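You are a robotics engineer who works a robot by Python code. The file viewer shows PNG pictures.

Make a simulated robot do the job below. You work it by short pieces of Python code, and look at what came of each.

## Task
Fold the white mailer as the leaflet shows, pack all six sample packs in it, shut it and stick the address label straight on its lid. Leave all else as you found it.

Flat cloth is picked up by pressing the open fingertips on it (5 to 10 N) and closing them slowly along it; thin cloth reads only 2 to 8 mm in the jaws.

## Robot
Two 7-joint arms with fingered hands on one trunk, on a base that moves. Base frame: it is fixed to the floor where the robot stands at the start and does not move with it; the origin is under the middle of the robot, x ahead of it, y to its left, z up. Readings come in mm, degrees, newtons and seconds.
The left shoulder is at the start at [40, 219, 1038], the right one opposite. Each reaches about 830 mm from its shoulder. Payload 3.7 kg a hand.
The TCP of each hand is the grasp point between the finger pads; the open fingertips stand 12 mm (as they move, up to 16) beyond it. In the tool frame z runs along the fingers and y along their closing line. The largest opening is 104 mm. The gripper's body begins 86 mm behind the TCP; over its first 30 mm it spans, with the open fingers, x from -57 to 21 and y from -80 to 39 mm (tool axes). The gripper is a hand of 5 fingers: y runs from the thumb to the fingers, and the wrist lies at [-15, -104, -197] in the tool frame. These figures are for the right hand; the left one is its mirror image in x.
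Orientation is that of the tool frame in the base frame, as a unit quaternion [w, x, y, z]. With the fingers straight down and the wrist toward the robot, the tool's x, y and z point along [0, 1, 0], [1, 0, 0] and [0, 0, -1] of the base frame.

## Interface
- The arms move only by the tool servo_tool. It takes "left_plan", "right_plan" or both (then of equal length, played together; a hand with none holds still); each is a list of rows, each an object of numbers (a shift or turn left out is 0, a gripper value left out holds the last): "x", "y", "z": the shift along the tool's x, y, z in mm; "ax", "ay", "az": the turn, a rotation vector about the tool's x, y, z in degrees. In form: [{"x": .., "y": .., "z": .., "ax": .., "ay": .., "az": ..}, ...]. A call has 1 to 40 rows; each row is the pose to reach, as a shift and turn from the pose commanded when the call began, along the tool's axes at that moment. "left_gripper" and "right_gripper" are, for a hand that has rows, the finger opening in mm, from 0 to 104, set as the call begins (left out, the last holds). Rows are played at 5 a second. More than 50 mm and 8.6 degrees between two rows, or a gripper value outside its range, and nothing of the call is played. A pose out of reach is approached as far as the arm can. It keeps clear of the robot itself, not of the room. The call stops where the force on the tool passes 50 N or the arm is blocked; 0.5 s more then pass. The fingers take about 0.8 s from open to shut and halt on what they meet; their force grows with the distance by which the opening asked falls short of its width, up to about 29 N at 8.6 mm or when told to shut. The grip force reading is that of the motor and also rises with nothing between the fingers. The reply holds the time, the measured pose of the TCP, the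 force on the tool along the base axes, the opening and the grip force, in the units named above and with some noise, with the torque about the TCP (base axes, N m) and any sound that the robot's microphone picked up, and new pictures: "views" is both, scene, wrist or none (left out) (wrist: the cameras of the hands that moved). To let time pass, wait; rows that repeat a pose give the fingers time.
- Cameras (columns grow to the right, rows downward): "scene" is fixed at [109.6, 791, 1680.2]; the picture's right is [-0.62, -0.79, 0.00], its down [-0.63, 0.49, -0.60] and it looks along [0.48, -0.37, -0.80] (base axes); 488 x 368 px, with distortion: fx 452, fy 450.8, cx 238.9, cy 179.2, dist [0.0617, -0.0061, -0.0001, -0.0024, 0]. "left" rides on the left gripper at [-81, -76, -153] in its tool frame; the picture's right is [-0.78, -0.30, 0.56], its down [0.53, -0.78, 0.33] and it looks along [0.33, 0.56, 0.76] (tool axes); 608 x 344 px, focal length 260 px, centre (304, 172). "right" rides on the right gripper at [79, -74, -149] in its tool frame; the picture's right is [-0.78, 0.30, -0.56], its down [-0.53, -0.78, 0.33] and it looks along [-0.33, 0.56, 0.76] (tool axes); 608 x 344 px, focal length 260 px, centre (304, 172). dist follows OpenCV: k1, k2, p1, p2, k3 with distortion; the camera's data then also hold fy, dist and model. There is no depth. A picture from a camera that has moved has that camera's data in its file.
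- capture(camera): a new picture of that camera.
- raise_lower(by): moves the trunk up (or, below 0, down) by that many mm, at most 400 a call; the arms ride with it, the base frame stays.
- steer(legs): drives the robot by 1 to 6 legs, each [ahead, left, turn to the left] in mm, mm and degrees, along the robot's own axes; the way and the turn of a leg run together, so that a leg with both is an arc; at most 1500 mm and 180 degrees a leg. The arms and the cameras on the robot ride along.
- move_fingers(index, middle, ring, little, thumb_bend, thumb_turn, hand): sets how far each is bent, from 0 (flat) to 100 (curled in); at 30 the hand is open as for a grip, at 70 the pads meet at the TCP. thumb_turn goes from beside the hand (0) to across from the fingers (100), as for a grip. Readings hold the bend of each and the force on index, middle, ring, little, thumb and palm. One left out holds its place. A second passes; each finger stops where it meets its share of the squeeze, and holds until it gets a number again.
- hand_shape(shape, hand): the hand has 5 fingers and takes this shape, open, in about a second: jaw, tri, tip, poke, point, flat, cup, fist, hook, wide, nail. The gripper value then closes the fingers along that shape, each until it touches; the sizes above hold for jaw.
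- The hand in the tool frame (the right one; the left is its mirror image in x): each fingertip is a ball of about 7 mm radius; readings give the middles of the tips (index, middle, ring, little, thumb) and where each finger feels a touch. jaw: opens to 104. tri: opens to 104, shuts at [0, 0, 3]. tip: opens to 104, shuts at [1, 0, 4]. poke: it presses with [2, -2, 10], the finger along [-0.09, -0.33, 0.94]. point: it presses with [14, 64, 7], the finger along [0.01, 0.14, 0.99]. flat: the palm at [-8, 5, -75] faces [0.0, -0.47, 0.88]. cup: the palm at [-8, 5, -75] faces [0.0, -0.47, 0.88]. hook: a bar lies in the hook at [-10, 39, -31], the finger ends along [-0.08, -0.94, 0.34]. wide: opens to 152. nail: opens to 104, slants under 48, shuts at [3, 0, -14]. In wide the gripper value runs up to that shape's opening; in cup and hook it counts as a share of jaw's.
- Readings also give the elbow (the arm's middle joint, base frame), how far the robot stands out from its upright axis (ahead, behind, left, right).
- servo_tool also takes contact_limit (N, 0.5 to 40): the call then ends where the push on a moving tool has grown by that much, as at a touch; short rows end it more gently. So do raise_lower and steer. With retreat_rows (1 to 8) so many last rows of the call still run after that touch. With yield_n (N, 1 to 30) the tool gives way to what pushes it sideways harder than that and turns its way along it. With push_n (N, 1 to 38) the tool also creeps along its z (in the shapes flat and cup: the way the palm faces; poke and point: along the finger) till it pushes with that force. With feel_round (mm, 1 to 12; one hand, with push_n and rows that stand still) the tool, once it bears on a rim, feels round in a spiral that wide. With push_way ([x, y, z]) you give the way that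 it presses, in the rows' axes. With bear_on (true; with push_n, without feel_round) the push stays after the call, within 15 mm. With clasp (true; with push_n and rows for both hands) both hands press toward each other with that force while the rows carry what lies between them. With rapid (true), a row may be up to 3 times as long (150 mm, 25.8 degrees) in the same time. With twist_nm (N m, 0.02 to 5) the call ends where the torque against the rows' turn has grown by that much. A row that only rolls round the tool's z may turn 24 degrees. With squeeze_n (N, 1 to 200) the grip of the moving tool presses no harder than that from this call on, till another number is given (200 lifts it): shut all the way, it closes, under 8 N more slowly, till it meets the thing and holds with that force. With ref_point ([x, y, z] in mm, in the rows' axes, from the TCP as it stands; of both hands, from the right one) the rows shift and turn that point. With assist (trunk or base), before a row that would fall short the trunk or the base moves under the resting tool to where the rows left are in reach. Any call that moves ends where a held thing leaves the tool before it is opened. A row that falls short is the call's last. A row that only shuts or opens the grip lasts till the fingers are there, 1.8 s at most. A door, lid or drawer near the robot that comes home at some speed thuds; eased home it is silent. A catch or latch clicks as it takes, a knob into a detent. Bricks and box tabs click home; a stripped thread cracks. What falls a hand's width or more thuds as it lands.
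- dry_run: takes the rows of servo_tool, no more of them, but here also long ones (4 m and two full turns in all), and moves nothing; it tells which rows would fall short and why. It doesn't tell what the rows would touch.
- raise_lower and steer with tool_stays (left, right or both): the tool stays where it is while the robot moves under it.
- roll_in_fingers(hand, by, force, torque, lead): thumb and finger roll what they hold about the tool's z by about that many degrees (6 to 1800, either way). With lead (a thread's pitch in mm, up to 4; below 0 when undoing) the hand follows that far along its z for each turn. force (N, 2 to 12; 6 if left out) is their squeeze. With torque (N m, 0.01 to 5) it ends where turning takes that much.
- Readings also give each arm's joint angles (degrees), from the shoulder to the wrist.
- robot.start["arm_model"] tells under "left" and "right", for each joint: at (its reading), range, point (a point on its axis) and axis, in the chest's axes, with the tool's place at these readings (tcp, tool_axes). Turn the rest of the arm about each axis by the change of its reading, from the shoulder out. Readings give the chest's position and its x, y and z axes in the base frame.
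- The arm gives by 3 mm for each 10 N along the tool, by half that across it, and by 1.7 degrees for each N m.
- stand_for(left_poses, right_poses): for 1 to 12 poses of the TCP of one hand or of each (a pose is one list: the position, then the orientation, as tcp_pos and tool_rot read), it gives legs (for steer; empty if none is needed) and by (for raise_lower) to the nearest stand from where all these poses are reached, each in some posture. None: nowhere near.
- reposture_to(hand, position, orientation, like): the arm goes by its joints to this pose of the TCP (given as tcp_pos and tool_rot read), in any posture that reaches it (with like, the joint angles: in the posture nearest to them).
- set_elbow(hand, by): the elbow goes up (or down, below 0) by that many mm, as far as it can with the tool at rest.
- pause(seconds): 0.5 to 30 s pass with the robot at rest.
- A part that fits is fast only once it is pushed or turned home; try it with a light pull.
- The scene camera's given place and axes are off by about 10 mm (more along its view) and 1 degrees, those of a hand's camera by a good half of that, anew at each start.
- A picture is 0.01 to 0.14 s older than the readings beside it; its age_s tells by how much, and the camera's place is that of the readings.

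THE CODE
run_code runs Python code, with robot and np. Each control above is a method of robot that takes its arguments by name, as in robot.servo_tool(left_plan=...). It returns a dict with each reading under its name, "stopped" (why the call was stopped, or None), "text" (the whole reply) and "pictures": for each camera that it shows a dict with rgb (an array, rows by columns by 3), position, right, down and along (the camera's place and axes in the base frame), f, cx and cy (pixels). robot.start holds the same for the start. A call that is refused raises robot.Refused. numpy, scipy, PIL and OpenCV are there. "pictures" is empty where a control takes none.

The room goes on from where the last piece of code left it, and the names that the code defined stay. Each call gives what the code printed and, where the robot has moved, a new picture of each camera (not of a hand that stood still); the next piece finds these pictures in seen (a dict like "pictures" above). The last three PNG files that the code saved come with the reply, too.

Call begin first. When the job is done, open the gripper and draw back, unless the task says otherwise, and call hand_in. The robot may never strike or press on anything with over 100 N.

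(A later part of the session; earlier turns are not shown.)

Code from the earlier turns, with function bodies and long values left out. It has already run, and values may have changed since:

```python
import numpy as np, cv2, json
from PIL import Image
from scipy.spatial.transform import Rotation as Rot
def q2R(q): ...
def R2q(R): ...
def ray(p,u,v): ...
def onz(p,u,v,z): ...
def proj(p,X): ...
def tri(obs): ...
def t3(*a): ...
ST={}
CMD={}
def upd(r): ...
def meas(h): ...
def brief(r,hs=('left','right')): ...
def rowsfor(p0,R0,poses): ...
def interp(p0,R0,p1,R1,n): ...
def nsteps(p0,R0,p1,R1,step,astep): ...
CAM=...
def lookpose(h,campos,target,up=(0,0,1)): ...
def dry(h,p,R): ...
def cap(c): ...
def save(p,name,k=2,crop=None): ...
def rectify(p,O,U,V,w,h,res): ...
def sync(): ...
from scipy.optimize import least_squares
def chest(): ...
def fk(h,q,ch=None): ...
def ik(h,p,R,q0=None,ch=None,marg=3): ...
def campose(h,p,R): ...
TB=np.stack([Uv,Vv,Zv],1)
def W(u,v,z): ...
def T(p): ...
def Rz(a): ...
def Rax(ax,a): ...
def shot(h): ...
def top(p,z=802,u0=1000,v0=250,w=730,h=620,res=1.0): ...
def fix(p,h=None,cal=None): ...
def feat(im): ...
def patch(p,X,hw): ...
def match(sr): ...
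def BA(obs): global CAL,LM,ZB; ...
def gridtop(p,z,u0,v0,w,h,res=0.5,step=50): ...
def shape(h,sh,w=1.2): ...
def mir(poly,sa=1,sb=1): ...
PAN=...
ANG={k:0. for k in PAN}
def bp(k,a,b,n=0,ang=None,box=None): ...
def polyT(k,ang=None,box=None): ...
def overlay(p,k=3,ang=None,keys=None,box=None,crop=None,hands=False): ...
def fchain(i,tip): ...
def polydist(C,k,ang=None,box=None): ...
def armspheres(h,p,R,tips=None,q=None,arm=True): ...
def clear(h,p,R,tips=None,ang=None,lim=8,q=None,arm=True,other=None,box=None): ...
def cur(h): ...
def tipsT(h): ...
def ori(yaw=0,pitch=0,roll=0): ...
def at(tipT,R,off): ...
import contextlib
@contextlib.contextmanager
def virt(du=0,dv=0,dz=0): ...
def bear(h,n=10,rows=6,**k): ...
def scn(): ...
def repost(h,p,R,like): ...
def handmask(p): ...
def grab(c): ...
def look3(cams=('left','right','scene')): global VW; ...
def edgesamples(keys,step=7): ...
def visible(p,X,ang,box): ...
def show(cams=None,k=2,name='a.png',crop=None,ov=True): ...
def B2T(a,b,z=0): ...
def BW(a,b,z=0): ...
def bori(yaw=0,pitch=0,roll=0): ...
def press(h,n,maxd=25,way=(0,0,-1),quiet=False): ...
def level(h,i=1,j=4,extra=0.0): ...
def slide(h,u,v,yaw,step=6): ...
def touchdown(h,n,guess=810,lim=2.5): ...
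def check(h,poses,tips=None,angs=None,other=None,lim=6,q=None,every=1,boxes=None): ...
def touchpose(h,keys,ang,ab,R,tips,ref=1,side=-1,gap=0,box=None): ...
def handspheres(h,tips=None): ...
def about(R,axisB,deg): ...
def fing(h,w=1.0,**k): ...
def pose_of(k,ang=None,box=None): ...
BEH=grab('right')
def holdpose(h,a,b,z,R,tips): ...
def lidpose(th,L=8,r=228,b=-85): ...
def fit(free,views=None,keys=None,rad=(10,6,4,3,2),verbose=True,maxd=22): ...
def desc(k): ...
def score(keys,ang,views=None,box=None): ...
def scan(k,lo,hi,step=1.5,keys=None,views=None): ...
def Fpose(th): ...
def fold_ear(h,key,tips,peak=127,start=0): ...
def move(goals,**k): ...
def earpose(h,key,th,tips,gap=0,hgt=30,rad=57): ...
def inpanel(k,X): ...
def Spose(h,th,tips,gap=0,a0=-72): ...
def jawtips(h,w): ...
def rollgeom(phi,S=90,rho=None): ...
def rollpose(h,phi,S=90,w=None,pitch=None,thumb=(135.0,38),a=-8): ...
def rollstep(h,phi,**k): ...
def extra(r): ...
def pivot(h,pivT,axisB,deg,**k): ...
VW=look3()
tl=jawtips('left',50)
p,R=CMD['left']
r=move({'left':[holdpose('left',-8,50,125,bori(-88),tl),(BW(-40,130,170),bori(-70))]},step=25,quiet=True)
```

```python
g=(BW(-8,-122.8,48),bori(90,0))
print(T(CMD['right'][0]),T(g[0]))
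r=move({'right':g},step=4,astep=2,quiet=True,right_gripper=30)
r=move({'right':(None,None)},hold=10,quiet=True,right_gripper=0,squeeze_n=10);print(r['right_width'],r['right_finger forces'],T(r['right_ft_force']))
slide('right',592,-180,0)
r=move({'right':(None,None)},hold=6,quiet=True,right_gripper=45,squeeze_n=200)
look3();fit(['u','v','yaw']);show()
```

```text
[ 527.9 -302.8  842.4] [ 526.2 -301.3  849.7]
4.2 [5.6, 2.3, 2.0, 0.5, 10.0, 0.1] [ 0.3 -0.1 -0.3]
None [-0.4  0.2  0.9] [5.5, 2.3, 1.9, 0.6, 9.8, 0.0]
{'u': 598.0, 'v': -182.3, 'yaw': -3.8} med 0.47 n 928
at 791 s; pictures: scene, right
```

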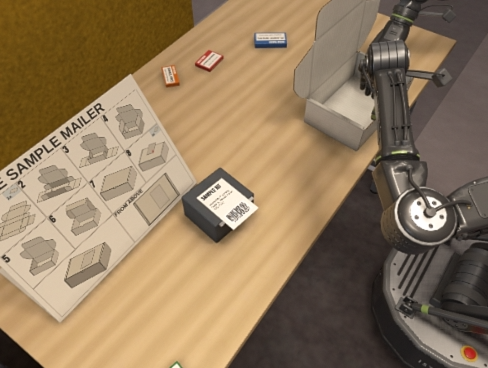

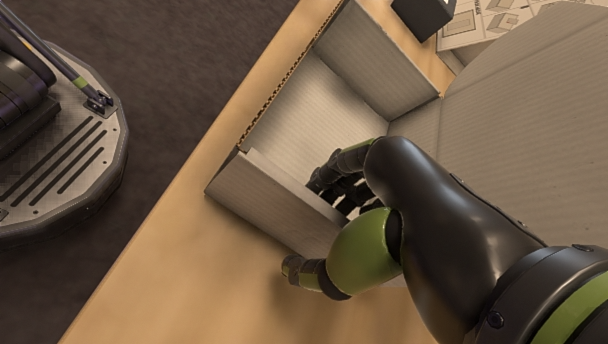

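```python
p,R=CMD['right']
r=move({'right':[(p+[0,0,70],R),(BW(-90,-230,190),bori(50))]},step=20,quiet=True)
print(type(BEH), BEH.keys() if isinstance(BEH,dict) else len(BEH))
b=BEH if isinstance(BEH,dict) and 'rgb' in BEH else list(BEH.values())[0] if isinstance(BEH,dict) else BEH[0]
save(b,'b.png',2);print(T(b['position']),T(b['along']))
save(scn(),'a.png',2.5)
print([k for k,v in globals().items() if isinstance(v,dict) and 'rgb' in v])
```

```text
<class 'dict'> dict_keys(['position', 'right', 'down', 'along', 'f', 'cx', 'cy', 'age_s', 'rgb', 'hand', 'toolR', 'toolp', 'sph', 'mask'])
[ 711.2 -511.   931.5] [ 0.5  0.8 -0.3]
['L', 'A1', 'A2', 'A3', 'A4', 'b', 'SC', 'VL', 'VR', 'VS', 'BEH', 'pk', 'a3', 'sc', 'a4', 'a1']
at 794 s; pictures: scene, right, b.png, a.png
```

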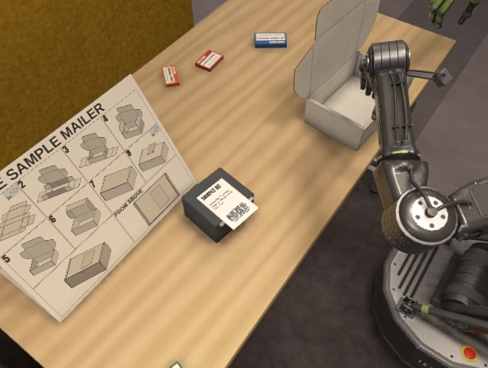

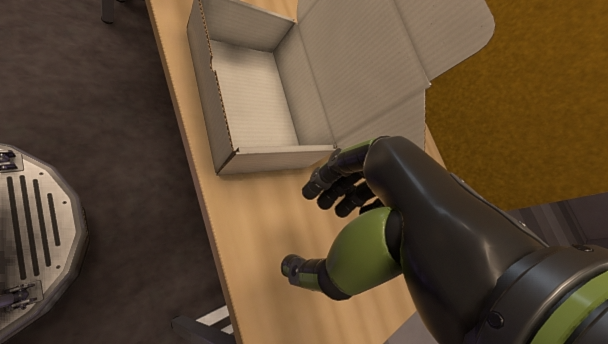

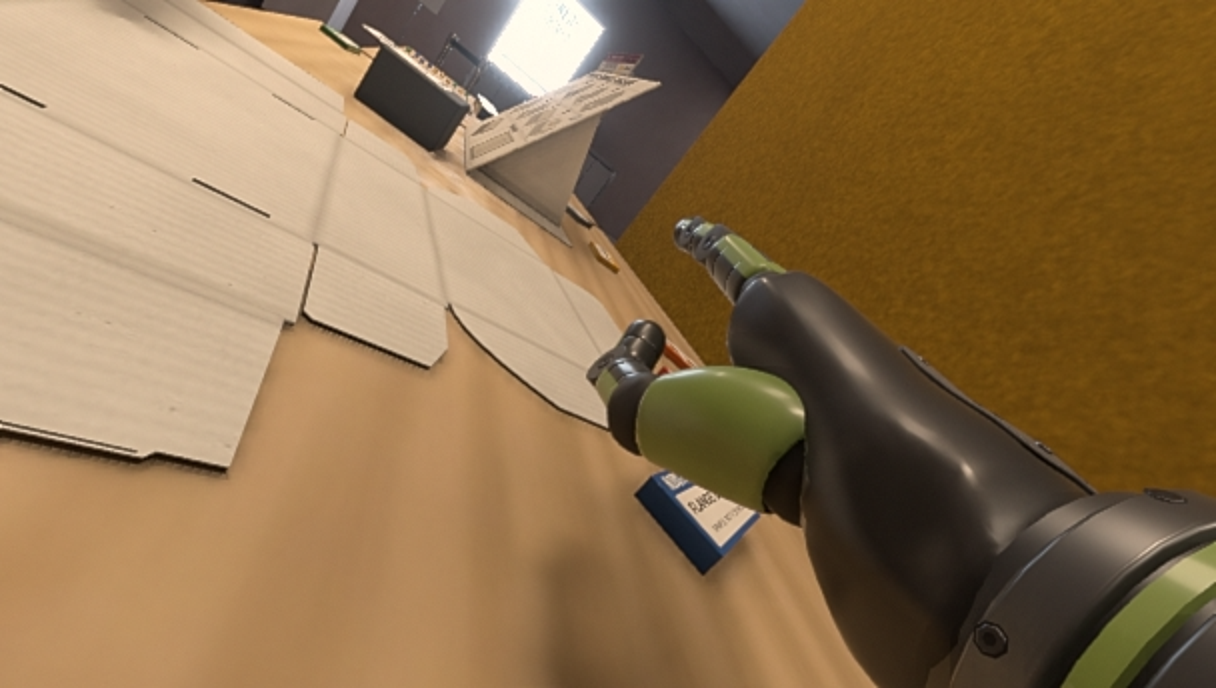

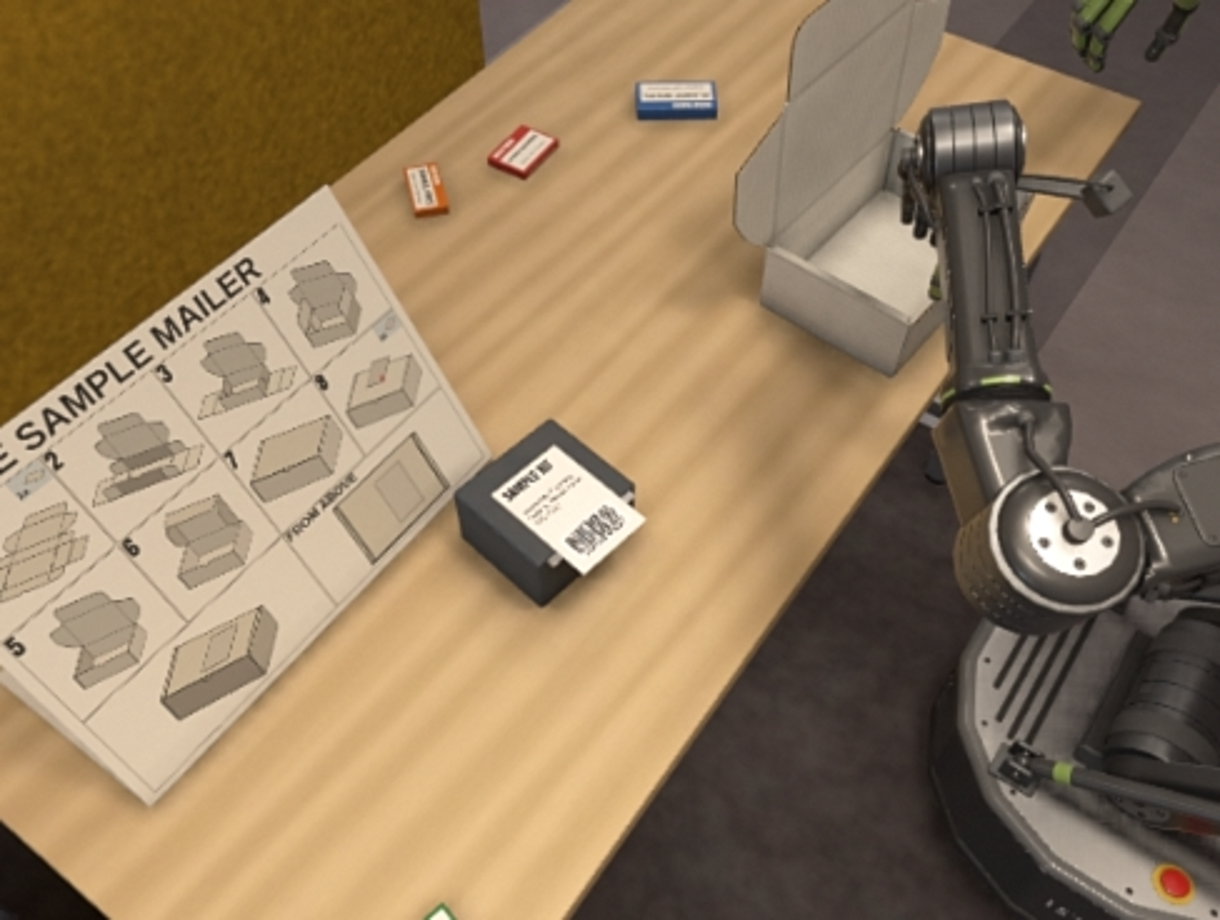

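```python
import itertools
def findlook(h,cams,target,lim=25,rolls=range(0,360,20),n=5,other=None):
    out=[];q0=np.array(ST[h+'_joint angles']);p0,R0=CMD[h]
    for c in cams:
        for ro in rolls:
            p,R=lookpose(h,W(*c),W(*target));a=W(*target)-W(*c);a/=np.linalg.norm(a);Rr=Rax(a,ro)
            p=W(*c)+Rr@(p-W(*c));R=Rr@R
            ang=np.degrees(Rot.from_matrix(R0.T@R).magnitude())
            if ang>125: continue
            q=q0
            for pp,RR in interp(p0,R0,p,R,nsteps(p0,R0,p,R,120,30)): q,e,ea=ik(h,pp,RR,q)
            if e>1 or ea>1 or q[5]>-20 or abs(q[4])>158 or q[3]>138: continue
            if clear(h,p,R,lim=lim,q=q,other=other): continue
            out.append((ang+np.linalg.norm(p-p0)/10,c,ro,p,R,q))
    out.sort(key=lambda x:x[0])
    for o in out[:n]: print(round(o[0]),o[1],o[2],T(o[3]),np.round(o[5]))
    return out
o1=findlook('right',[(450,-620,1050),(380,-650,1000),(500,-560,1100)],(150,-200,750))
o2=findlook('left',[(380,200,1200),(300,250,1250),(400,100,1250)],(600,1000,700))
```

```text
93 (500, -560, 1100) 40 [ 390.7 -482.3  972.8] [  84.   60.  -96.   81.  156. -112.  -33.]
96 (500, -560, 1100) 60 [ 380.7 -484.1  981. ] [  68.   66.  -75.   85.  153. -110.   -9.]
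98 (450, -620, 1050) 20 [ 359.  -514.6  928.4] [  77.   67.  -95.   84.  154. -112.  -56.]
99 (450, -620, 1050) 40 [ 347.8 -518.6  934. ] [  61.   71.  -77.   85.  153. -111.  -35.]
100 (450, -620, 1050) 0 [ 370.1 -508.1  926.5] [  86.   64. -103.   85.  152. -112.  -75.]
125 (400, 100, 1250) 140 [ 417.8  274.3 1179. ] [ 166.   53. -144.  103.   90. -112.   -5.]
134 (300, 250, 1250) 120 [ 334.3  413.5 1161.5] [  43.  112.  -11.  103.   81. -103.  -23.]
141 (300, 250, 1250) 100 [ 327.5  409.6 1152.4] [  80.  101.  -32.  106.   71. -112.  -11.]
141 (380, 200, 1200) 100 [ 390.8  366.6 1111.3] [  51.   94.  -14.  113.   63. -112.    9.]
146 (400, 100, 1250) 80 [ 400.4  261.5 1151.7] [ 20. 122.  11. 123.  86. -96.  51.]
at 794 s; pictures: none, as the robot has not moved
```

```python
def camdir(h,R): return T(R@CAM[h]['along']).round(2)
for yaw,pit in ((110,30),(120,20),(130,15),(140,10),(150,0)):
    R=ori(yaw,pit);print(yaw,pit,camdir('right',R));check('right',[(W(440,-480,1000),R)])
for yaw,pit,ro in ((20,40,0),(40,40,0),(60,40,0),(30,30,30)):
    R=ori(yaw,pit,ro);print(yaw,pit,camdir('left',R));check('left',[(W(420,330,1100),R)])
print([j['range'] for j in robot.start['arm_model']['right']['joints']] if 'joints' in robot.start['arm_model']['right'] else robot.start['arm_model']['right'])
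```

```text
110 30 [ 0.   0.9 -0.4]
r 0 [ 440. -480. 1000.] [ 70  73 -62  91 152 -97 -83]  {}
120 20 [-0.1  0.8 -0.5]
r 0 [ 440. -480. 1000.] [  74   67  -60   91  143 -105  -82]  {}
130 15 [-0.2  0.8 -0.6]
r 0 [ 440. -480. 1000.] [  77   63  -61   90  139 -112  -85]  {}
140 10 [-0.3  0.7 -0.7]
r 0 [ 440. -480. 1000.] [  93   61  -81   91  140 -112  -95]  {}
150 0 [-0.3  0.6 -0.8]
r 0 [ 440. -480. 1000.] [ 100   60  -87   97  134 -112 -100]  {}
20 40 [ 0.7  0.6 -0.2]
l 0 [ 420.  330. 1100.] [ 98 128 -76 133  61 -41  39]  {}
40 40 [ 0.5  0.8 -0.2]
l 0 [ 420.  330. 1100.] [ 81 122 -63 141  37 -64  75] SHORT 2 0 {}
60 40 [ 0.2  1.  -0.2]
l 0 [ 420.  330. 1100.] [ 32 122 -27 141  38 -88 104] SHORT 3 1 {}
30 30 [ 0.5  0.8 -0.2]
l 0 [ 420.  330. 1100.] [ 89 110 -62 138  45 -81  36]  {}
{'at': [115.97, 11.77, -79.74, 101.02, -99.21, 99.73, -92.48], 'range': [[-66.0, 170.0], [-23.0, 147.0], [-147.0, 147.0], [2.0, 144.0], [-164.0, 164.0], [-115.0, 115.0], [-172.0, 172.0]], 'point': [[39.6, -152.6, 0.3], [39.6, -221.1, 0.2], [123.4, -240.6, 41.0], [320.8, -266.8, 141.1], [332.1, -175.0, 165.8], [318.6, 21.0, 198.3], [351.8, 21.1, 154.4]], 'axis': [[0.0, -1.0, -0.0019], [0.4382, 0.0017, -0.8989], [0.8799, -0.2049, 0.4286], [-0.4639, -0.176, 0.8682], [-0.0677, 0.9842, 0.1633], [-0.7977, 0.045, -0.6014], [0.6021, 0.0022, -0.7984]], 'slides': [False, False, False, False, False, False, False], 'tcp': [423.2, 36.6, 1.2], 'tool_axes': [[0.0, 1.0, 0.0027], [1.0, 0.0, 0.0004], [0.0004, 0.0027, -1.0]]}
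at 794 s; pictures: none, as the robot has not moved
```

```python
gr=(W(400,-470,980),ori(122,20));gl=(W(480,330,1130),ori(25,38))
check('right',[gr]);check('left',[(W(470,150,1080),ori(-30,15)),gl],lim=20)
r=move({'right':gr,'left':[(W(470,150,1080),ori(-30,15)),gl]})
look3();save(VW['right'],'a.png',2);save(VW['left'],'b.png',2)
```

```text
r 0 [ 400. -470.  980.] [  72   73  -64  102  145 -100  -84]  {}
l 0 [ 470.  150. 1080.] [ 87  98 -59 120 110 -62  -4]  {}
l 1 [ 480.  330. 1130.] [ 92 112 -66 127  53 -55  51]  {}
right: p=[514.1, -338.0, 979.4] F=[0.0, 0.1, 0.1] w=43.3 ff=[0.0, 0.0, 0.0, 0.0, 0.0, 0.0]
left: p=[367.4, 451.1, 1131.6] F=[-0.2, -0.5, 0.0] w=50.2 ff=[0.0, 0.0, 0.0, 0.0, 0.0, 0.0]
  >left joints allow a turn about the tool's z of: [130.0, -60.0]
  >right joints allow a turn about the tool's z of: [260.0, -90.0]
at 800 s; pictures: scene, right, left, a.png, b.png
```

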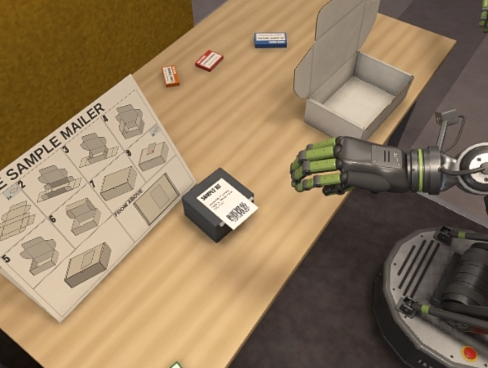

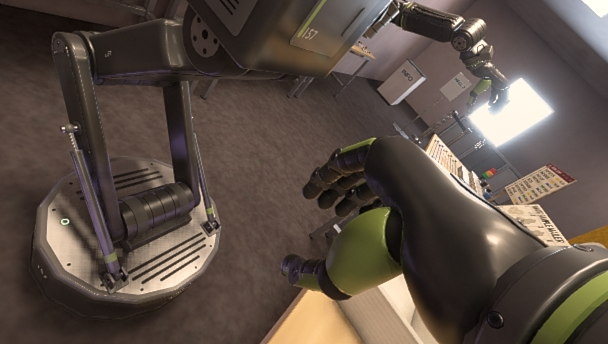

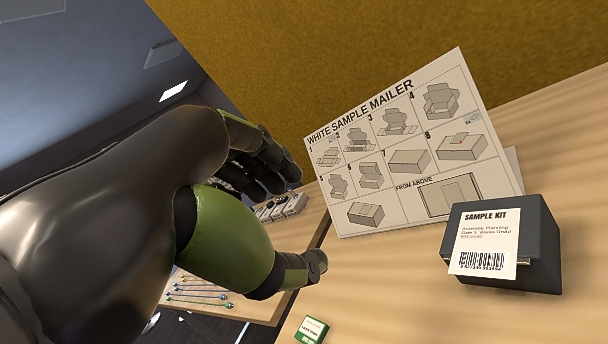

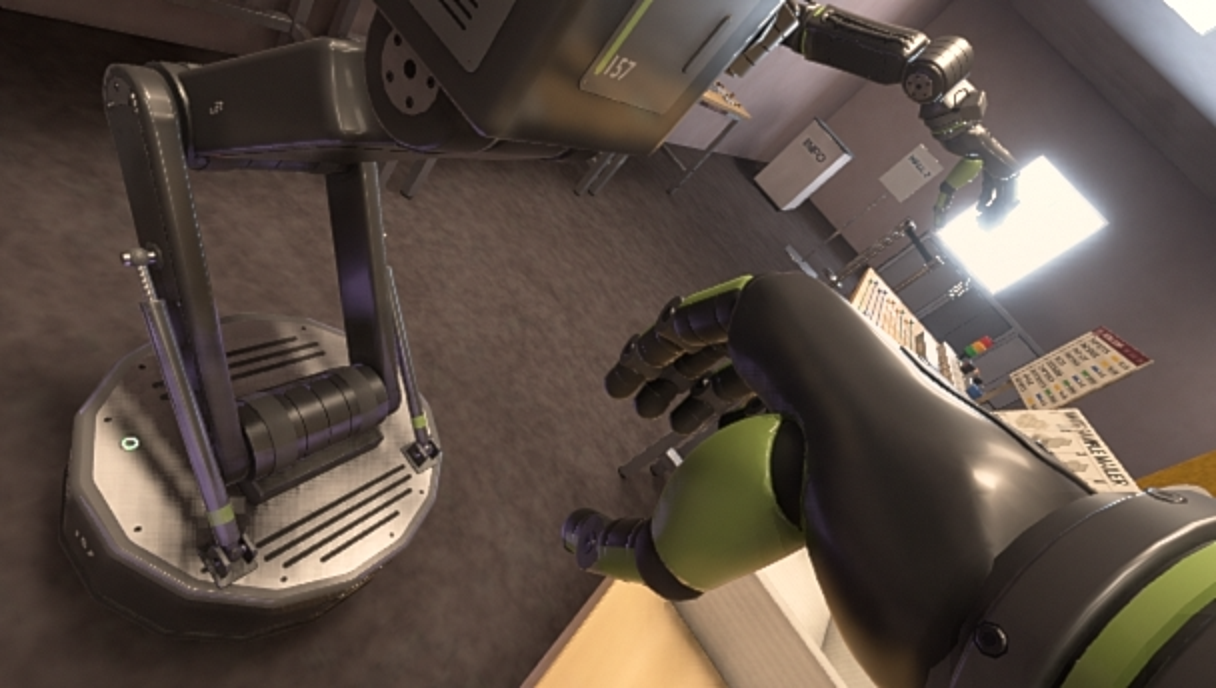

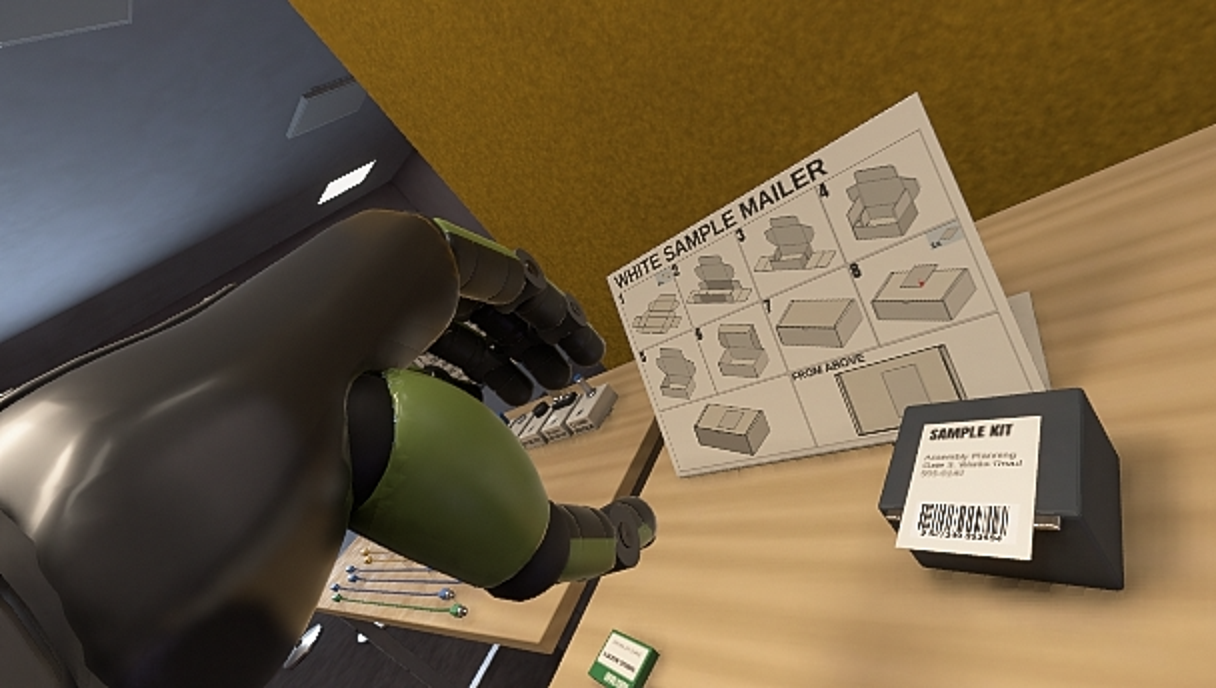

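```python
BODY=VW['right'];LEFTV=VW['left']
def rayT(p,px,py):
    o=np.array(p['position']);x=onz(p,px,py,o[2]-100);d=np.array(x)-o
    if d@p['along']<0: d=-d
    return TB.T@o,TB.T@d/np.linalg.norm(d)
ch=TB.T@np.array(ST['chest position'])
def sympair(p,a,b):
    o,d1=rayT(p,*a);_,d2=rayT(p,*b)
    A=np.array([[d1[0],-d2[0]],[d1[2],-d2[2]],[d1[1],d2[1]]]);y=np.array([0,0,2*(ch[1]-o[1])])
    t=np.linalg.lstsq(A,y,rcond=None)[0];return (o+t[0]*d1-ch).round(),(o+t[1]*d2-ch).round()
print('chest',ch)
print('belly front bottom',sympair(BODY,(250,67),(327,76)))
print('strut feet',sympair(BODY,(114,281),(211,227)))
print('hip',sympair(BODY,(206,33),(290,60)))
for px in ((95,317),(140,310),(180,290),(33,265)): print('base floor rim',T(onz(BODY,*px,30))-ch)
for px in ((219,240),(200,273),(150,297),(37,215)): print('base top rim',T(onz(BODY,*px,150))-ch)
print('leg foot',T(onz(BODY,311,236,0)))
for px in ((275,326),(330,222),(158,304)): print('nb table',T(onz(LEFTV,*px,750)),T(onz(LEFTV,*px,800)))
for px in ((275,343),(300,290),(330,228)): print('our left end',T(onz(LEFTV,*px,800)))
save(BODY,'a.png',4,crop=(150,0,420,150))
```

```text
chest [  83.1 -195.8 1102.7]
belly front bottom (array([ 106., -129., -149.]), array([ 104.,  129., -147.]))
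strut feet (array([ 140., -167., -852.]), array([ 137.,  167., -851.]))
hip (array([   7., -122., -175.]), array([  13.,  121., -186.]))
base floor rim [  167.   -185.2 -1072.7]
base floor rim [  227.    -80.9 -1072.7]
base floor rim [  250.     57.1 -1072.7]
base floor rim [  -64.5  -242.9 -1072.7]
base top rim [ 181.   233.3 -952.7]
base top rim [ 248.3   91.  -952.7]
base top rim [ 220.3  -80.5 -952.7]
base top rim [-160.9 -206.3 -952.7]
leg foot [537.7 708.6   0. ]
nb table [558.4 852.9 750. ] [538.6 780.5 800. ]
nb table [929.7 830.1 750. ] [868.6 760.2 800. ]
nb table [ 554.  1994.3  750. ] [ 534.8 1794.7  800. ]
our left end [504.6 751.6 800. ]
our left end [632.7 751.1 800. ]
our left end [840.8 746.7 800. ]
at 800 s; pictures: a.png
```

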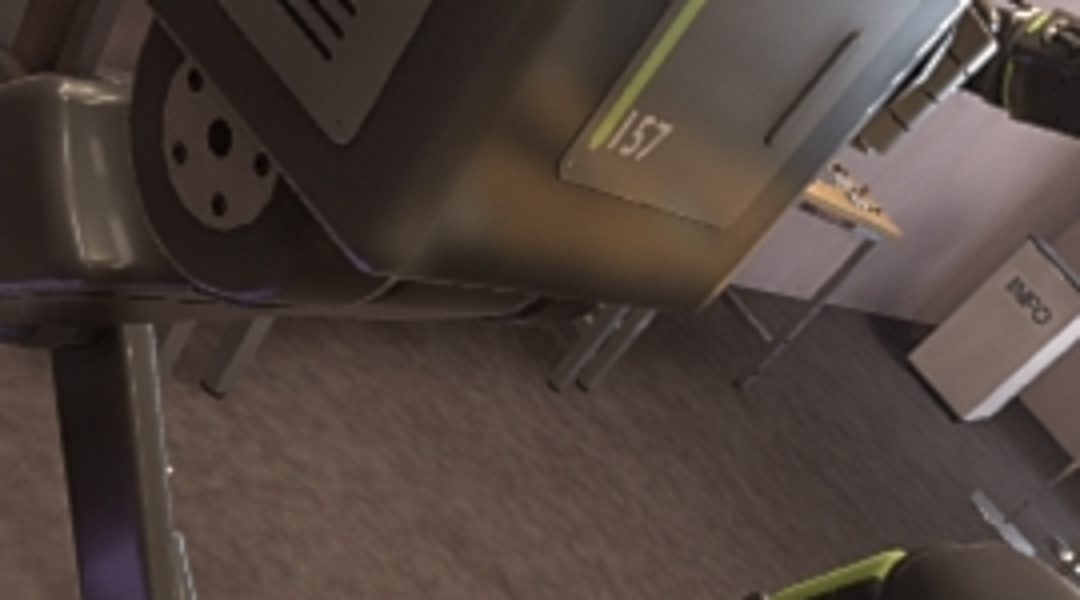

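```python
def onv(p,px,py,v):
    o,d=rayT(p,px,py);return (o+d*(v-o[1])/d[1]-ch).round()
print('ankle',sympair(BODY,(120,222),(196,193)))
for dv in(-130,-150,-170):
    print(dv,'knee',onv(BODY,60,46,ch[1]+dv),'ankle',onv(BODY,112,228,ch[1]+dv),'hip',onv(BODY,205,33,ch[1]+dv))
for dv in(-80,-100,-120):
    print(dv,'upper leg lower edge',[list(onv(BODY,x,y,ch[1]+dv)) for x,y in((97,78),(140,74),(180,72),(215,76),(240,75))])
print(robot.start['arm_model'].keys())
```

```text
ankle (array([  28., -122., -746.]), array([  27.,  122., -746.]))
-130 knee [-336. -130. -498.] ankle [  22. -130. -784.] hip [  13. -130. -172.]
-150 knee [-293. -150. -465.] ankle [  41. -150. -732.] hip [  33. -150. -160.]
-170 knee [-250. -170. -431.] ankle [  60. -170. -679.] hip [  53. -170. -148.]
-80 upper leg lower edge [[np.float64(-271.0), np.float64(-80.0), np.float64(-528.0)], [np.float64(-142.0), np.float64(-80.0), np.float64(-393.0)], [np.float64(-48.0), np.float64(-80.0), np.float64(-299.0)], [np.float64(24.0), np.float64(-80.0), np.float64(-240.0)], [np.float64(65.0), np.float64(-80.0), np.float64(-198.0)]]
-100 upper leg lower edge [[np.float64(-237.0), np.float64(-100.0), np.float64(-498.0)], [np.float64(-116.0), np.float64(-100.0), np.float64(-370.0)], [np.float64(-28.0), np.float64(-100.0), np.float64(-282.0)], [np.float64(40.0), np.float64(-100.0), np.float64(-226.0)], [np.float64(79.0), np.float64(-100.0), np.float64(-187.0)]]
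-120 upper leg lower edge [[np.float64(-204.0), np.float64(-120.0), np.float64(-467.0)], [np.float64(-90.0), np.float64(-120.0), np.float64(-347.0)], [np.float64(-7.0), np.float64(-120.0), np.float64(-264.0)], [np.float64(57.0), np.float64(-120.0), np.float64(-212.0)], [np.float64(93.0), np.float64(-120.0), np.float64(-175.0)]]
dict_keys(['left', 'right'])
at 800 s; pictures: none, as the robot has not moved
```

```python
sc=scn()
Image.fromarray(gridtop(sc,815,1200,100,520,340,res=0.4)).save('a.png')
Image.fromarray(gridtop(LEFTV,815,680,760,260,220,res=0.3)).save('b.png')
o,d=rayT(BEH,290,107);print('black',o+d*(808-o[2])/d[2]);o,d=rayT(BEH,302,128);print('yellow',o+d*(808-o[2])/d[2])
save(BEH,'c.png',8,crop=(220,30,360,150))
```

```text
black [1100.9  683.5  808. ]
yellow [1075.4  352.7  808. ]
at 800 s; pictures: a.png, b.png, c.png
```

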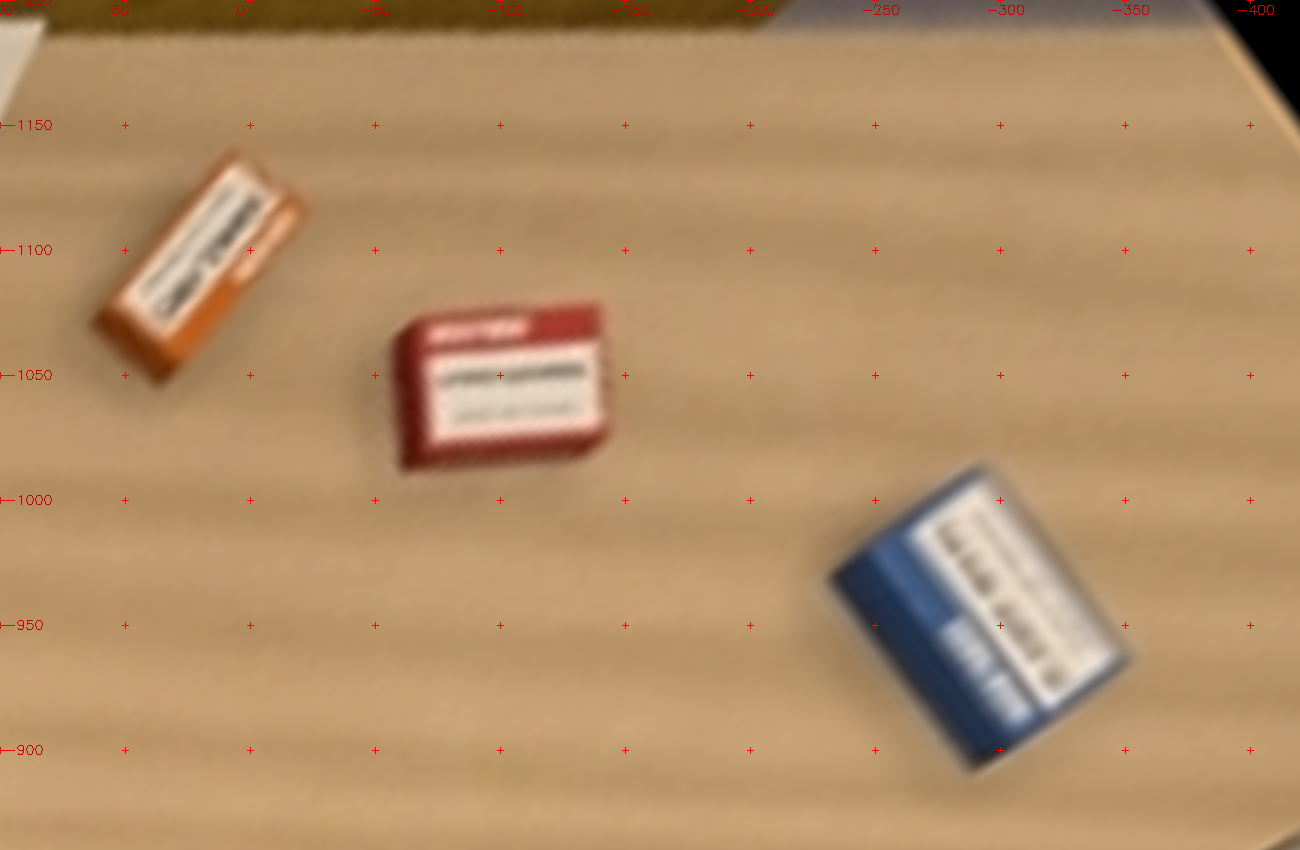

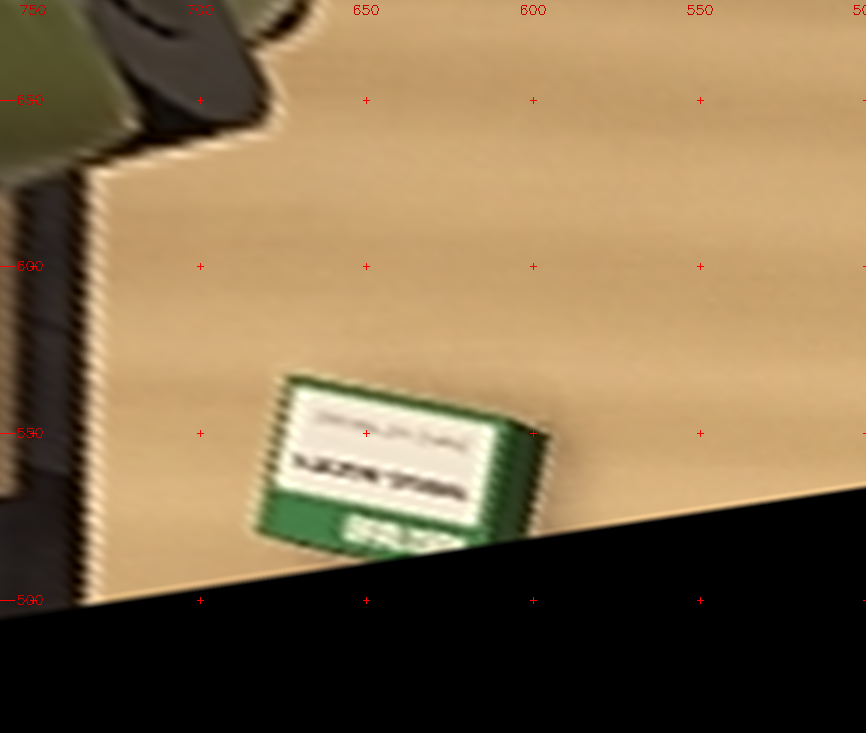

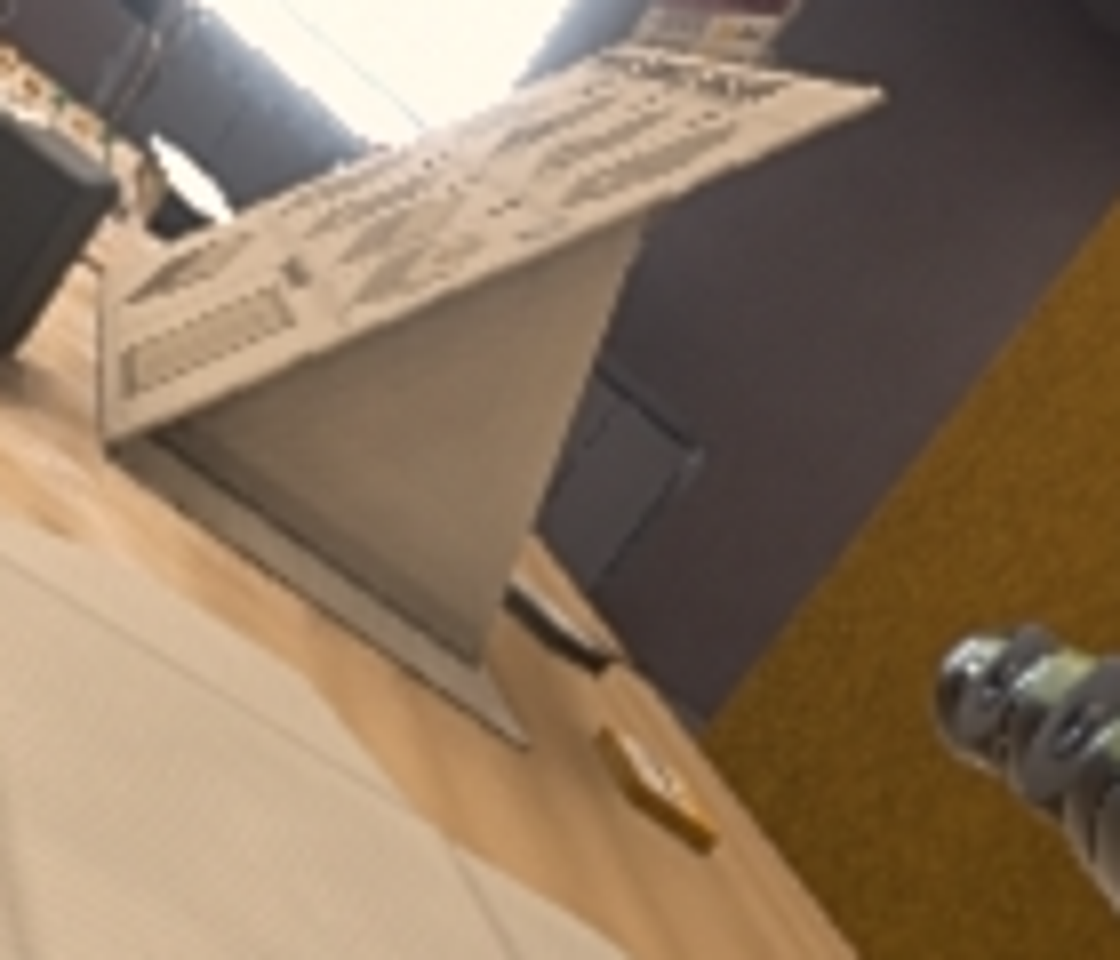

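```python
# leaflet corners by triangulation
for nm,a,b in (('top right',(131,74),(459,46)),('bot left',(60,322),(340,238))):
    X,e=tri([(sc,*a),(LEFTV,*b)]);print(nm,T(X),e)
print('leg R',[T(onz(VW['scene'],373,192,0))])
LB=np.array([793,800.]);LT=np.array([942,1064.])
def boxd(C,lo,hi): return np.linalg.norm(np.maximum(0,np.maximum(np.array(lo)-C,C-np.array(hi))),axis=1)
def leafd(C):
    P=C[:,[0,2]];d=LT-LB;t=np.clip((P-LB)@d/(d@d),0,1);e=np.linalg.norm(P-LB-t[:,None]*d,axis=1)
    dv=np.maximum(0,np.maximum(265-C[:,1],C[:,1]-690));return np.hypot(e,dv)
def room(C,r,n,lim=20):
    out={}
    for nm,d in (('leaflet',leafd(C)),('rib',boxd(C,(890,400,800),(985,560,900))),('foot',boxd(C,(793,265,795),(985,690,805))),('partition',boxd(C,(1205,-260,0),(1300,3000,2500))),('nb',boxd(C,(540,830,700),(1230,2000,900)))):
        d=d-r;j=d.argmin()
        if d[j]<lim: out[nm]=(round(float(d[j]),1),str(n[j]))
    return out
_clear0=clear
def clear(h,p,R,tips=None,ang=None,lim=8,q=None,arm=True,other=None,box=None):
    out=_clear0(h,p,R,tips,ang,lim,q,arm,other,box)
    out.update(room(*armspheres(h,p,R,tips,q,arm),lim=max(lim,20)));return out
@contextlib.contextmanager
def stand(u,v,z=None,yaw=0):
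    op,oa=ST['chest position'],ST['chest axes'];oc=dict(CMD);p0,R0=chest()
    p1=W(u,v,z if z else op[2]);R1=TB@Rz(yaw)
    ST['chest position']=list(p1);ST['chest axes']=R1.T.tolist()
    for h in CMD: CMD[h]=(p1+R1@R0.T@(CMD[h][0]-p0),R1@R0.T@CMD[h][1])
    try: yield
    finally: ST['chest position']=op;ST['chest axes']=oa;CMD.update(oc)
PK={'blue':dict(u=957,v=-298,ax=36,L=96,w=60,t=18),'red':dict(u=1050,v=-107,ax=94,L=73,w=50,t=12),'orange':dict(u=1097,v=16,ax=-38,L=85,w=38,t=12),'green':dict(u=538,v=646,ax=79,L=68,w=48,t=15)}
def grasp(h,k,yaw,roll=0,pitch=0,dz=0):
    P=PK[k];R=ori(yaw,pitch,roll);t=jawtips(h,P['w']+20);sx=-1 if h=='left' else 1
    p,_=at((P['u'],P['v'],810),R,[-2*sx,0,4]);zmin=(p+t@R.T)[:,2].min()
    return p+[0,0,809.5-zmin+dz],R
qL=[80,45,-72,100,100,-68,-30];qR=[75,45,-80,100,95,-65,-30]
def test(h,g,st,w=75,q0=None):
    with stand(*st):
        q,e,ea=ik(h,*g,q0 or (qL if h=='left' else qR));_,_,pts=fk(h,q)
        print(h[0],st,np.round(q).astype(int),f'e {e:.0f} {ea:.0f} sw {np.linalg.norm(pts[5]-pts[1]):.0f} elbow',T(pts[3]).round(),clear(h,*g,jawtips(h,w),q=q,lim=30))
        return q
for ro in (0,-20): test('right',grasp('right','blue',126,ro),(380,-280))
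for st in ((400,0),(430,0),(430,-40)):
    test('left',grasp('left','red',4),st);test('left',grasp('left','orange',52),st);test('left',grasp('left','orange',-38),st)
```

```text
top right [ 941.3  268.7 1063.2] [0.5, 0.5]
bot left [793.1 686.3 798.9] [0.1, 0.1]
leg R [array([ 530.8, -588.2,   -0. ])]
r (380, -280) [  81   -8  -83    8  114  -94 -111] e 9 2 sw 611 elbow [ 728. -438. 1057.] {'table': (2.5, 'index3')}
r (380, -280) [  72   14  -70   51  106  -76 -104] e 0 0 sw 568 elbow [ 718. -562. 1012.] {'table': (2.5, 'index3')}
l (400, 0) [ 81 -20 -95  25  56 -59  60] e 0 0 sw 604 elbow [ 727.   90. 1056.] {'table': (2.5, 'index3')}
l (400, 0) [ 80 -20 -90  10  48 -74  90] e 22 5 sw 611 elbow [ 727.   90. 1055.] {'table': (2.5, 'index3')}
l (400, 0) [ 79   0 -81  25  88 -48 -17] e 0 0 sw 604 elbow [ 752.  197. 1046.] {'table': (2.5, 'index3')}
l (430, 0) [ 79 -12 -90  45  46 -68  70] e 0 0 sw 580 elbow [ 770.  132. 1044.] {'table': (2.5, 'index3')}
l (430, 0) [ 80 -20 -90  13  48 -79  91] e 7 2 sw 611 elbow [ 757.   90. 1055.] {'table': (2.5, 'index3')}
l (430, 0) [ 77  10 -82  47  78 -49  -1] e 0 0 sw 575 elbow [ 779.  251. 1037.] {'table': (2.5, 'index3')}
l (430, -40) [ 76  -3 -85  55  41 -72  69] e 0 0 sw 559 elbow [ 776.  138. 1031.] {'table': (2.5, 'index3')}
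l (430, -40) [  82  -14 -101   19   59  -79   92] e 0 0 sw 608 elbow [ 770.   83. 1060.] {'table': (2.5, 'index3')}
l (430, -40) [ 77  15 -81  51  79 -49  -4] e 0 0 sw 568 elbow [ 773.  243. 1035.] {'table': (2.5, 'index3')}
at 800 s; pictures: none, as the robot has not moved
```

```python
def pose2():
    p,R=chest();x=TB.T@R[:,0];c=TB.T@p;return c[0],c[1],np.degrees(np.arctan2(x[1],x[0]))
def drive(u=None,v=None,yaw=None,**k):
    u0,v0,y0=pose2();legs=[]
    d=np.array([(u if u is not None else u0)-u0,(v if v is not None else v0)-v0,0]);d=Rz(-y0)@d
    if np.hypot(*d[:2])>2: legs.append([float(d[0]),float(d[1]),0])
    if yaw is not None and abs(yaw-y0)>0.5: legs.append([0,0,float(yaw-y0)])
    if legs:
        r=upd(robot.steer(legs=legs,**k));sync();print('drive',np.round(pose2(),1),'z',ST['chest position'][2],r.get('stopped'),extra(r))
def rel(du,dv,dz,yaw,pitch=0,roll=0):
    u,v,y=pose2();d=Rz(y)@np.array([du,dv,0.]);return (W(u+d[0],v+d[1],ST['chest position'][2]+dz),ori(yaw+y,pitch,roll))
PARKL=(170,430,20,-35);PARKR=(170,-430,20,35)
gl=rel(*PARKL);gr=rel(280,-330,-80,90)
check('left',[gl],lim=25);check('right',[gr],lim=25)
r=move({'left':gl,'right':gr},right_gripper=85,left_gripper=60)
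drive(375,-265,0)
look3();show(ov=False)
```

```text
l 0 [ 251.2  235.  1122.7] [  98  118  -45  115  131 -104  -20]  {}
r 0 [ 364.5 -524.6 1022.7] [ 82  93 -58 117 134 -92 -57]  {}
left: p=[174.8, 295.6, 1121.6] F=[-0.3, 0.9, 0.0] w=58.5 ff=[0.0, 0.1, 0.1, 0.0, 0.0, 0.1]
right: p=[496.2, -402.2, 1023.2] F=[-0.9, -0.2, -0.4] w=86.6 ff=[0.0, 0.0, 0.0, 0.0, 0.0, 0.0]
  >left joints allow a turn about the tool's z of: [130.0, -200.0]
  >right joints allow a turn about the tool's z of: [80.0, -50.0]
drive [ 371.1 -266.5    0.2] z 1104.7 None []
at 806 s; pictures: scene, right, left
```

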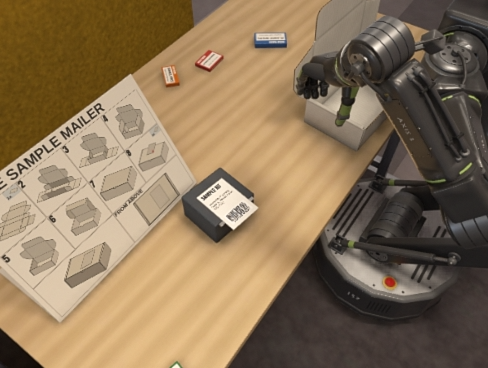

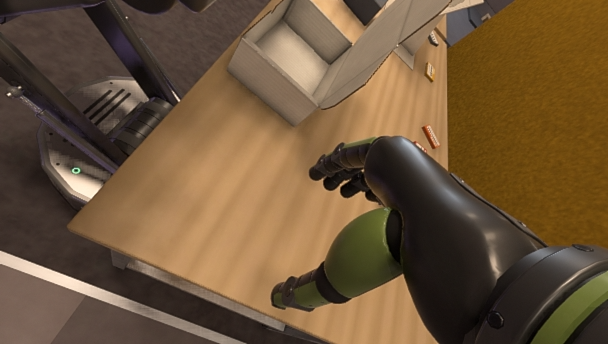

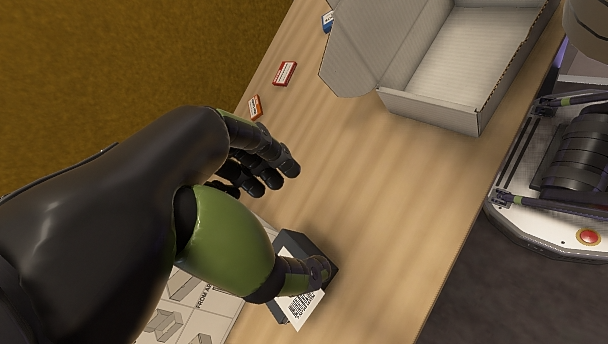

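```python
def cuboid(P):
    Rm=Rz(P['ax']);z0=P.get('z0',800.)
    return np.array([[P['u'],P['v'],z0]+Rm@np.array([sx*P['L']/2,sy*P['w']/2,sz*P['t']]) for sz in(0,1) for sx,sy in((1,1),(-1,1),(-1,-1),(1,-1))])
def cubedges(P,p):
    V=cuboid(P);c=TB.T@np.array(p['position']);m=V.mean(0);E=[]
    vis=[((V[i]+V[(i+1)%4]+V[i+4]+V[(i+1)%4+4])/4-m)@(c-(V[i]+V[(i+1)%4])/2)>0 for i in range(4)]
    for i in range(4):
        j=(i+1)%4
        E.append((i+4,j+4,0.3 if vis[i] else 1))
        if vis[i]: E.append((i,j,1))
        if vis[i]!=vis[j]: E.append((j,j+4,1))
    return E
def packfit(k,views,free=('u','v','ax','L','w','t'),rad=(7,4,2.5,1.5),name='b.png'):
    P=PK[k];x=np.array([P[f] for f in free],float);x0=x.copy();ts=np.linspace(.1,.9,9)
    G=[cv2.GaussianBlur(p['rgb'].astype(np.float32),(0,0),0.7) for p in views]
    mk=lambda x:dict(P,**dict(zip(free,map(float,x))))
    for rd in rad:
      for it in range(2):
        M=[];V=cuboid(mk(x))
        for p,g in zip(views,G):
            sc_=np.clip(p['f']/np.linalg.norm(TB@V.mean(0)-p['position']),.3,1.3)
            for i,j,wt in cubedges(mk(x),p):
                X=V[i]+ts[:,None]*(V[j]-V[i]);uv=proj(p,X@TB.T);d=uv[-1]-uv[0];n=np.array([-d[1],d[0]])/(np.linalg.norm(d)+1e-9)
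                r_=max(1.2,rd*sc_);ss=np.arange(-r_-.5,r_+.51,.25);Q=uv[:,None]+ss[None,:,None]*n
                ok=(uv[:,0]>3)&(uv[:,0]<g.shape[1]-4)&(uv[:,1]>3)&(uv[:,1]<g.shape[0]-4)
                if 'mask' in p: ok[ok]=p['mask'][uv[ok,1].astype(int),uv[ok,0].astype(int)]==0
                if not ok.any() or wt<1: continue
                val=cv2.remap(g,Q[...,0].astype(np.float32),Q[...,1].astype(np.float32),cv2.INTER_LINEAR)
                gr=np.linalg.norm(val[:,4:]-val[:,:-4],axis=2)[ok].mean(0)*np.exp(-.5*(ss[2:-2]/r_)**2);s0=ss[2:-2][gr.argmax()]
                gr2=np.linalg.norm(val[:,4:]-val[:,:-4],axis=2)*np.exp(-.5*((ss[2:-2]-s0)/max(1,r_/2))**2)
                jj=gr2.argmax(1);M.append((p,i,j,ok,Q[np.arange(len(ts)),jj+2],n))
        def f(x):
            V=cuboid(mk(x));r=[(x-x0)*0.05]
            for p,i,j,ok,Q,n in M: r.append(((proj(p,(V[i]+ts[:,None]*(V[j]-V[i]))@TB.T)-Q)@n)[ok])
            return np.concatenate(r)
        res=least_squares(f,x,loss='soft_l1',f_scale=.7);x=res.x
    P.update(mk(x));print(k,{a:round(b,1) for a,b in P.items()},'med',np.median(abs(res.fun)).round(2))
    packshow(k,views,name)
def packshow(k,views,name='b.png'):
    P=PK[k];V=cuboid(P);ims=[]
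    for p in views:
        uv=proj(p,V@TB.T);c=uv.mean(0);s=max(np.ptp(uv,axis=0).max()*0.9,25);kk=250/s
        A=np.array([[kk,0,250-kk*c[0]],[0,kk,250-kk*c[1]]]);im=cv2.warpAffine(p['rgb'],A,(500,500),flags=cv2.INTER_CUBIC);q=uv*kk+A[:,2]
        for i,j,w in cubedges(P,p): cv2.line(im,tuple(np.round(q[i]).astype(int).tolist()),tuple(np.round(q[j]).astype(int).tolist()),(0,255,255),1,cv2.LINE_AA)
        ims.append(im)
    Image.fromarray(np.hstack(ims)).save(name)
FAR1=VW['right'];LEFT2=VW['left']
g=grasp('right','blue',126,-20)
wp=[(W(830,-470,960),ori(110,0,-10)),(g[0]+[0,0,75],g[1])]
check('right',wp+[g],jawtips('right',85),lim=25)
r=move({'right':wp})
look3(('right','scene'));packfit('blue',[VW['right'],VW['scene'],sc])
```

```text
r 0 [ 830. -470.  960.] [ 79  54 -65  93 117 -85 -72]  {}
r 1 [ 954.4 -299.9  890.3] [  79   16  -70   52  110  -81 -101]  {}
r 2 [ 954.4 -299.9  815.3] [  73   15  -71   47  108  -77 -107]  {'table': (2.5, 'index3')}
right: p=[999.7, -20.2, 888.6] F=[0.4, -0.4, 0.1] w=86.6 ff=[0.0, 0.0, 0.0, 0.0, 0.0, 0.1]
  >right joints allow a turn about the tool's z of: [250.0, -80.0]
blue {'u': 954.9, 'v': -296.0, 'ax': 35.6, 'L': 95.7, 'w': 47.3, 't': 17.4} med 0.47
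at 809 s; pictures: scene, right, b.png
```

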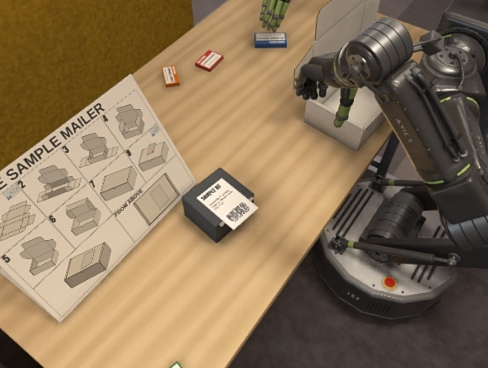

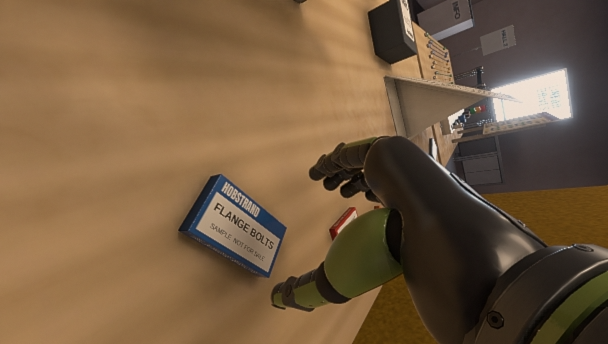

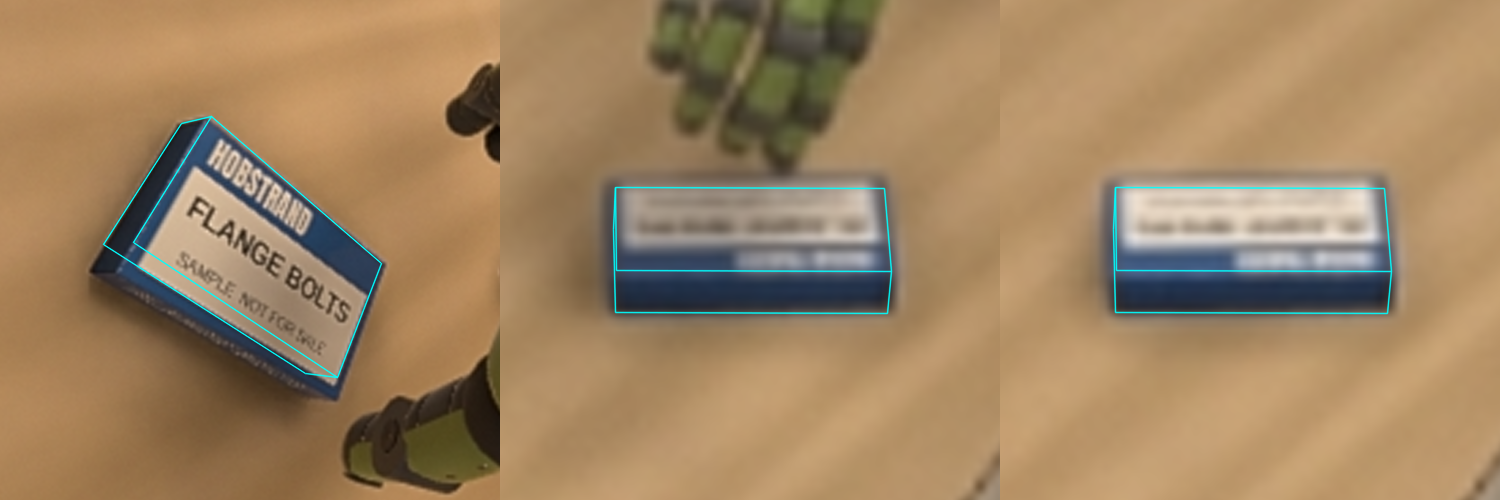

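```python
PK['blue'].update(u=958,v=-300.5,w=58,L=98,t=18)
packfit('blue',[VW['right'],VW['scene']],rad=(3,2,1.5))
```

```text
blue {'u': 957.4, 'v': -298.6, 'ax': 35.1, 'L': 96.4, 'w': 55.0, 't': 16.4} med 0.32
at 809 s; pictures: b.png
```

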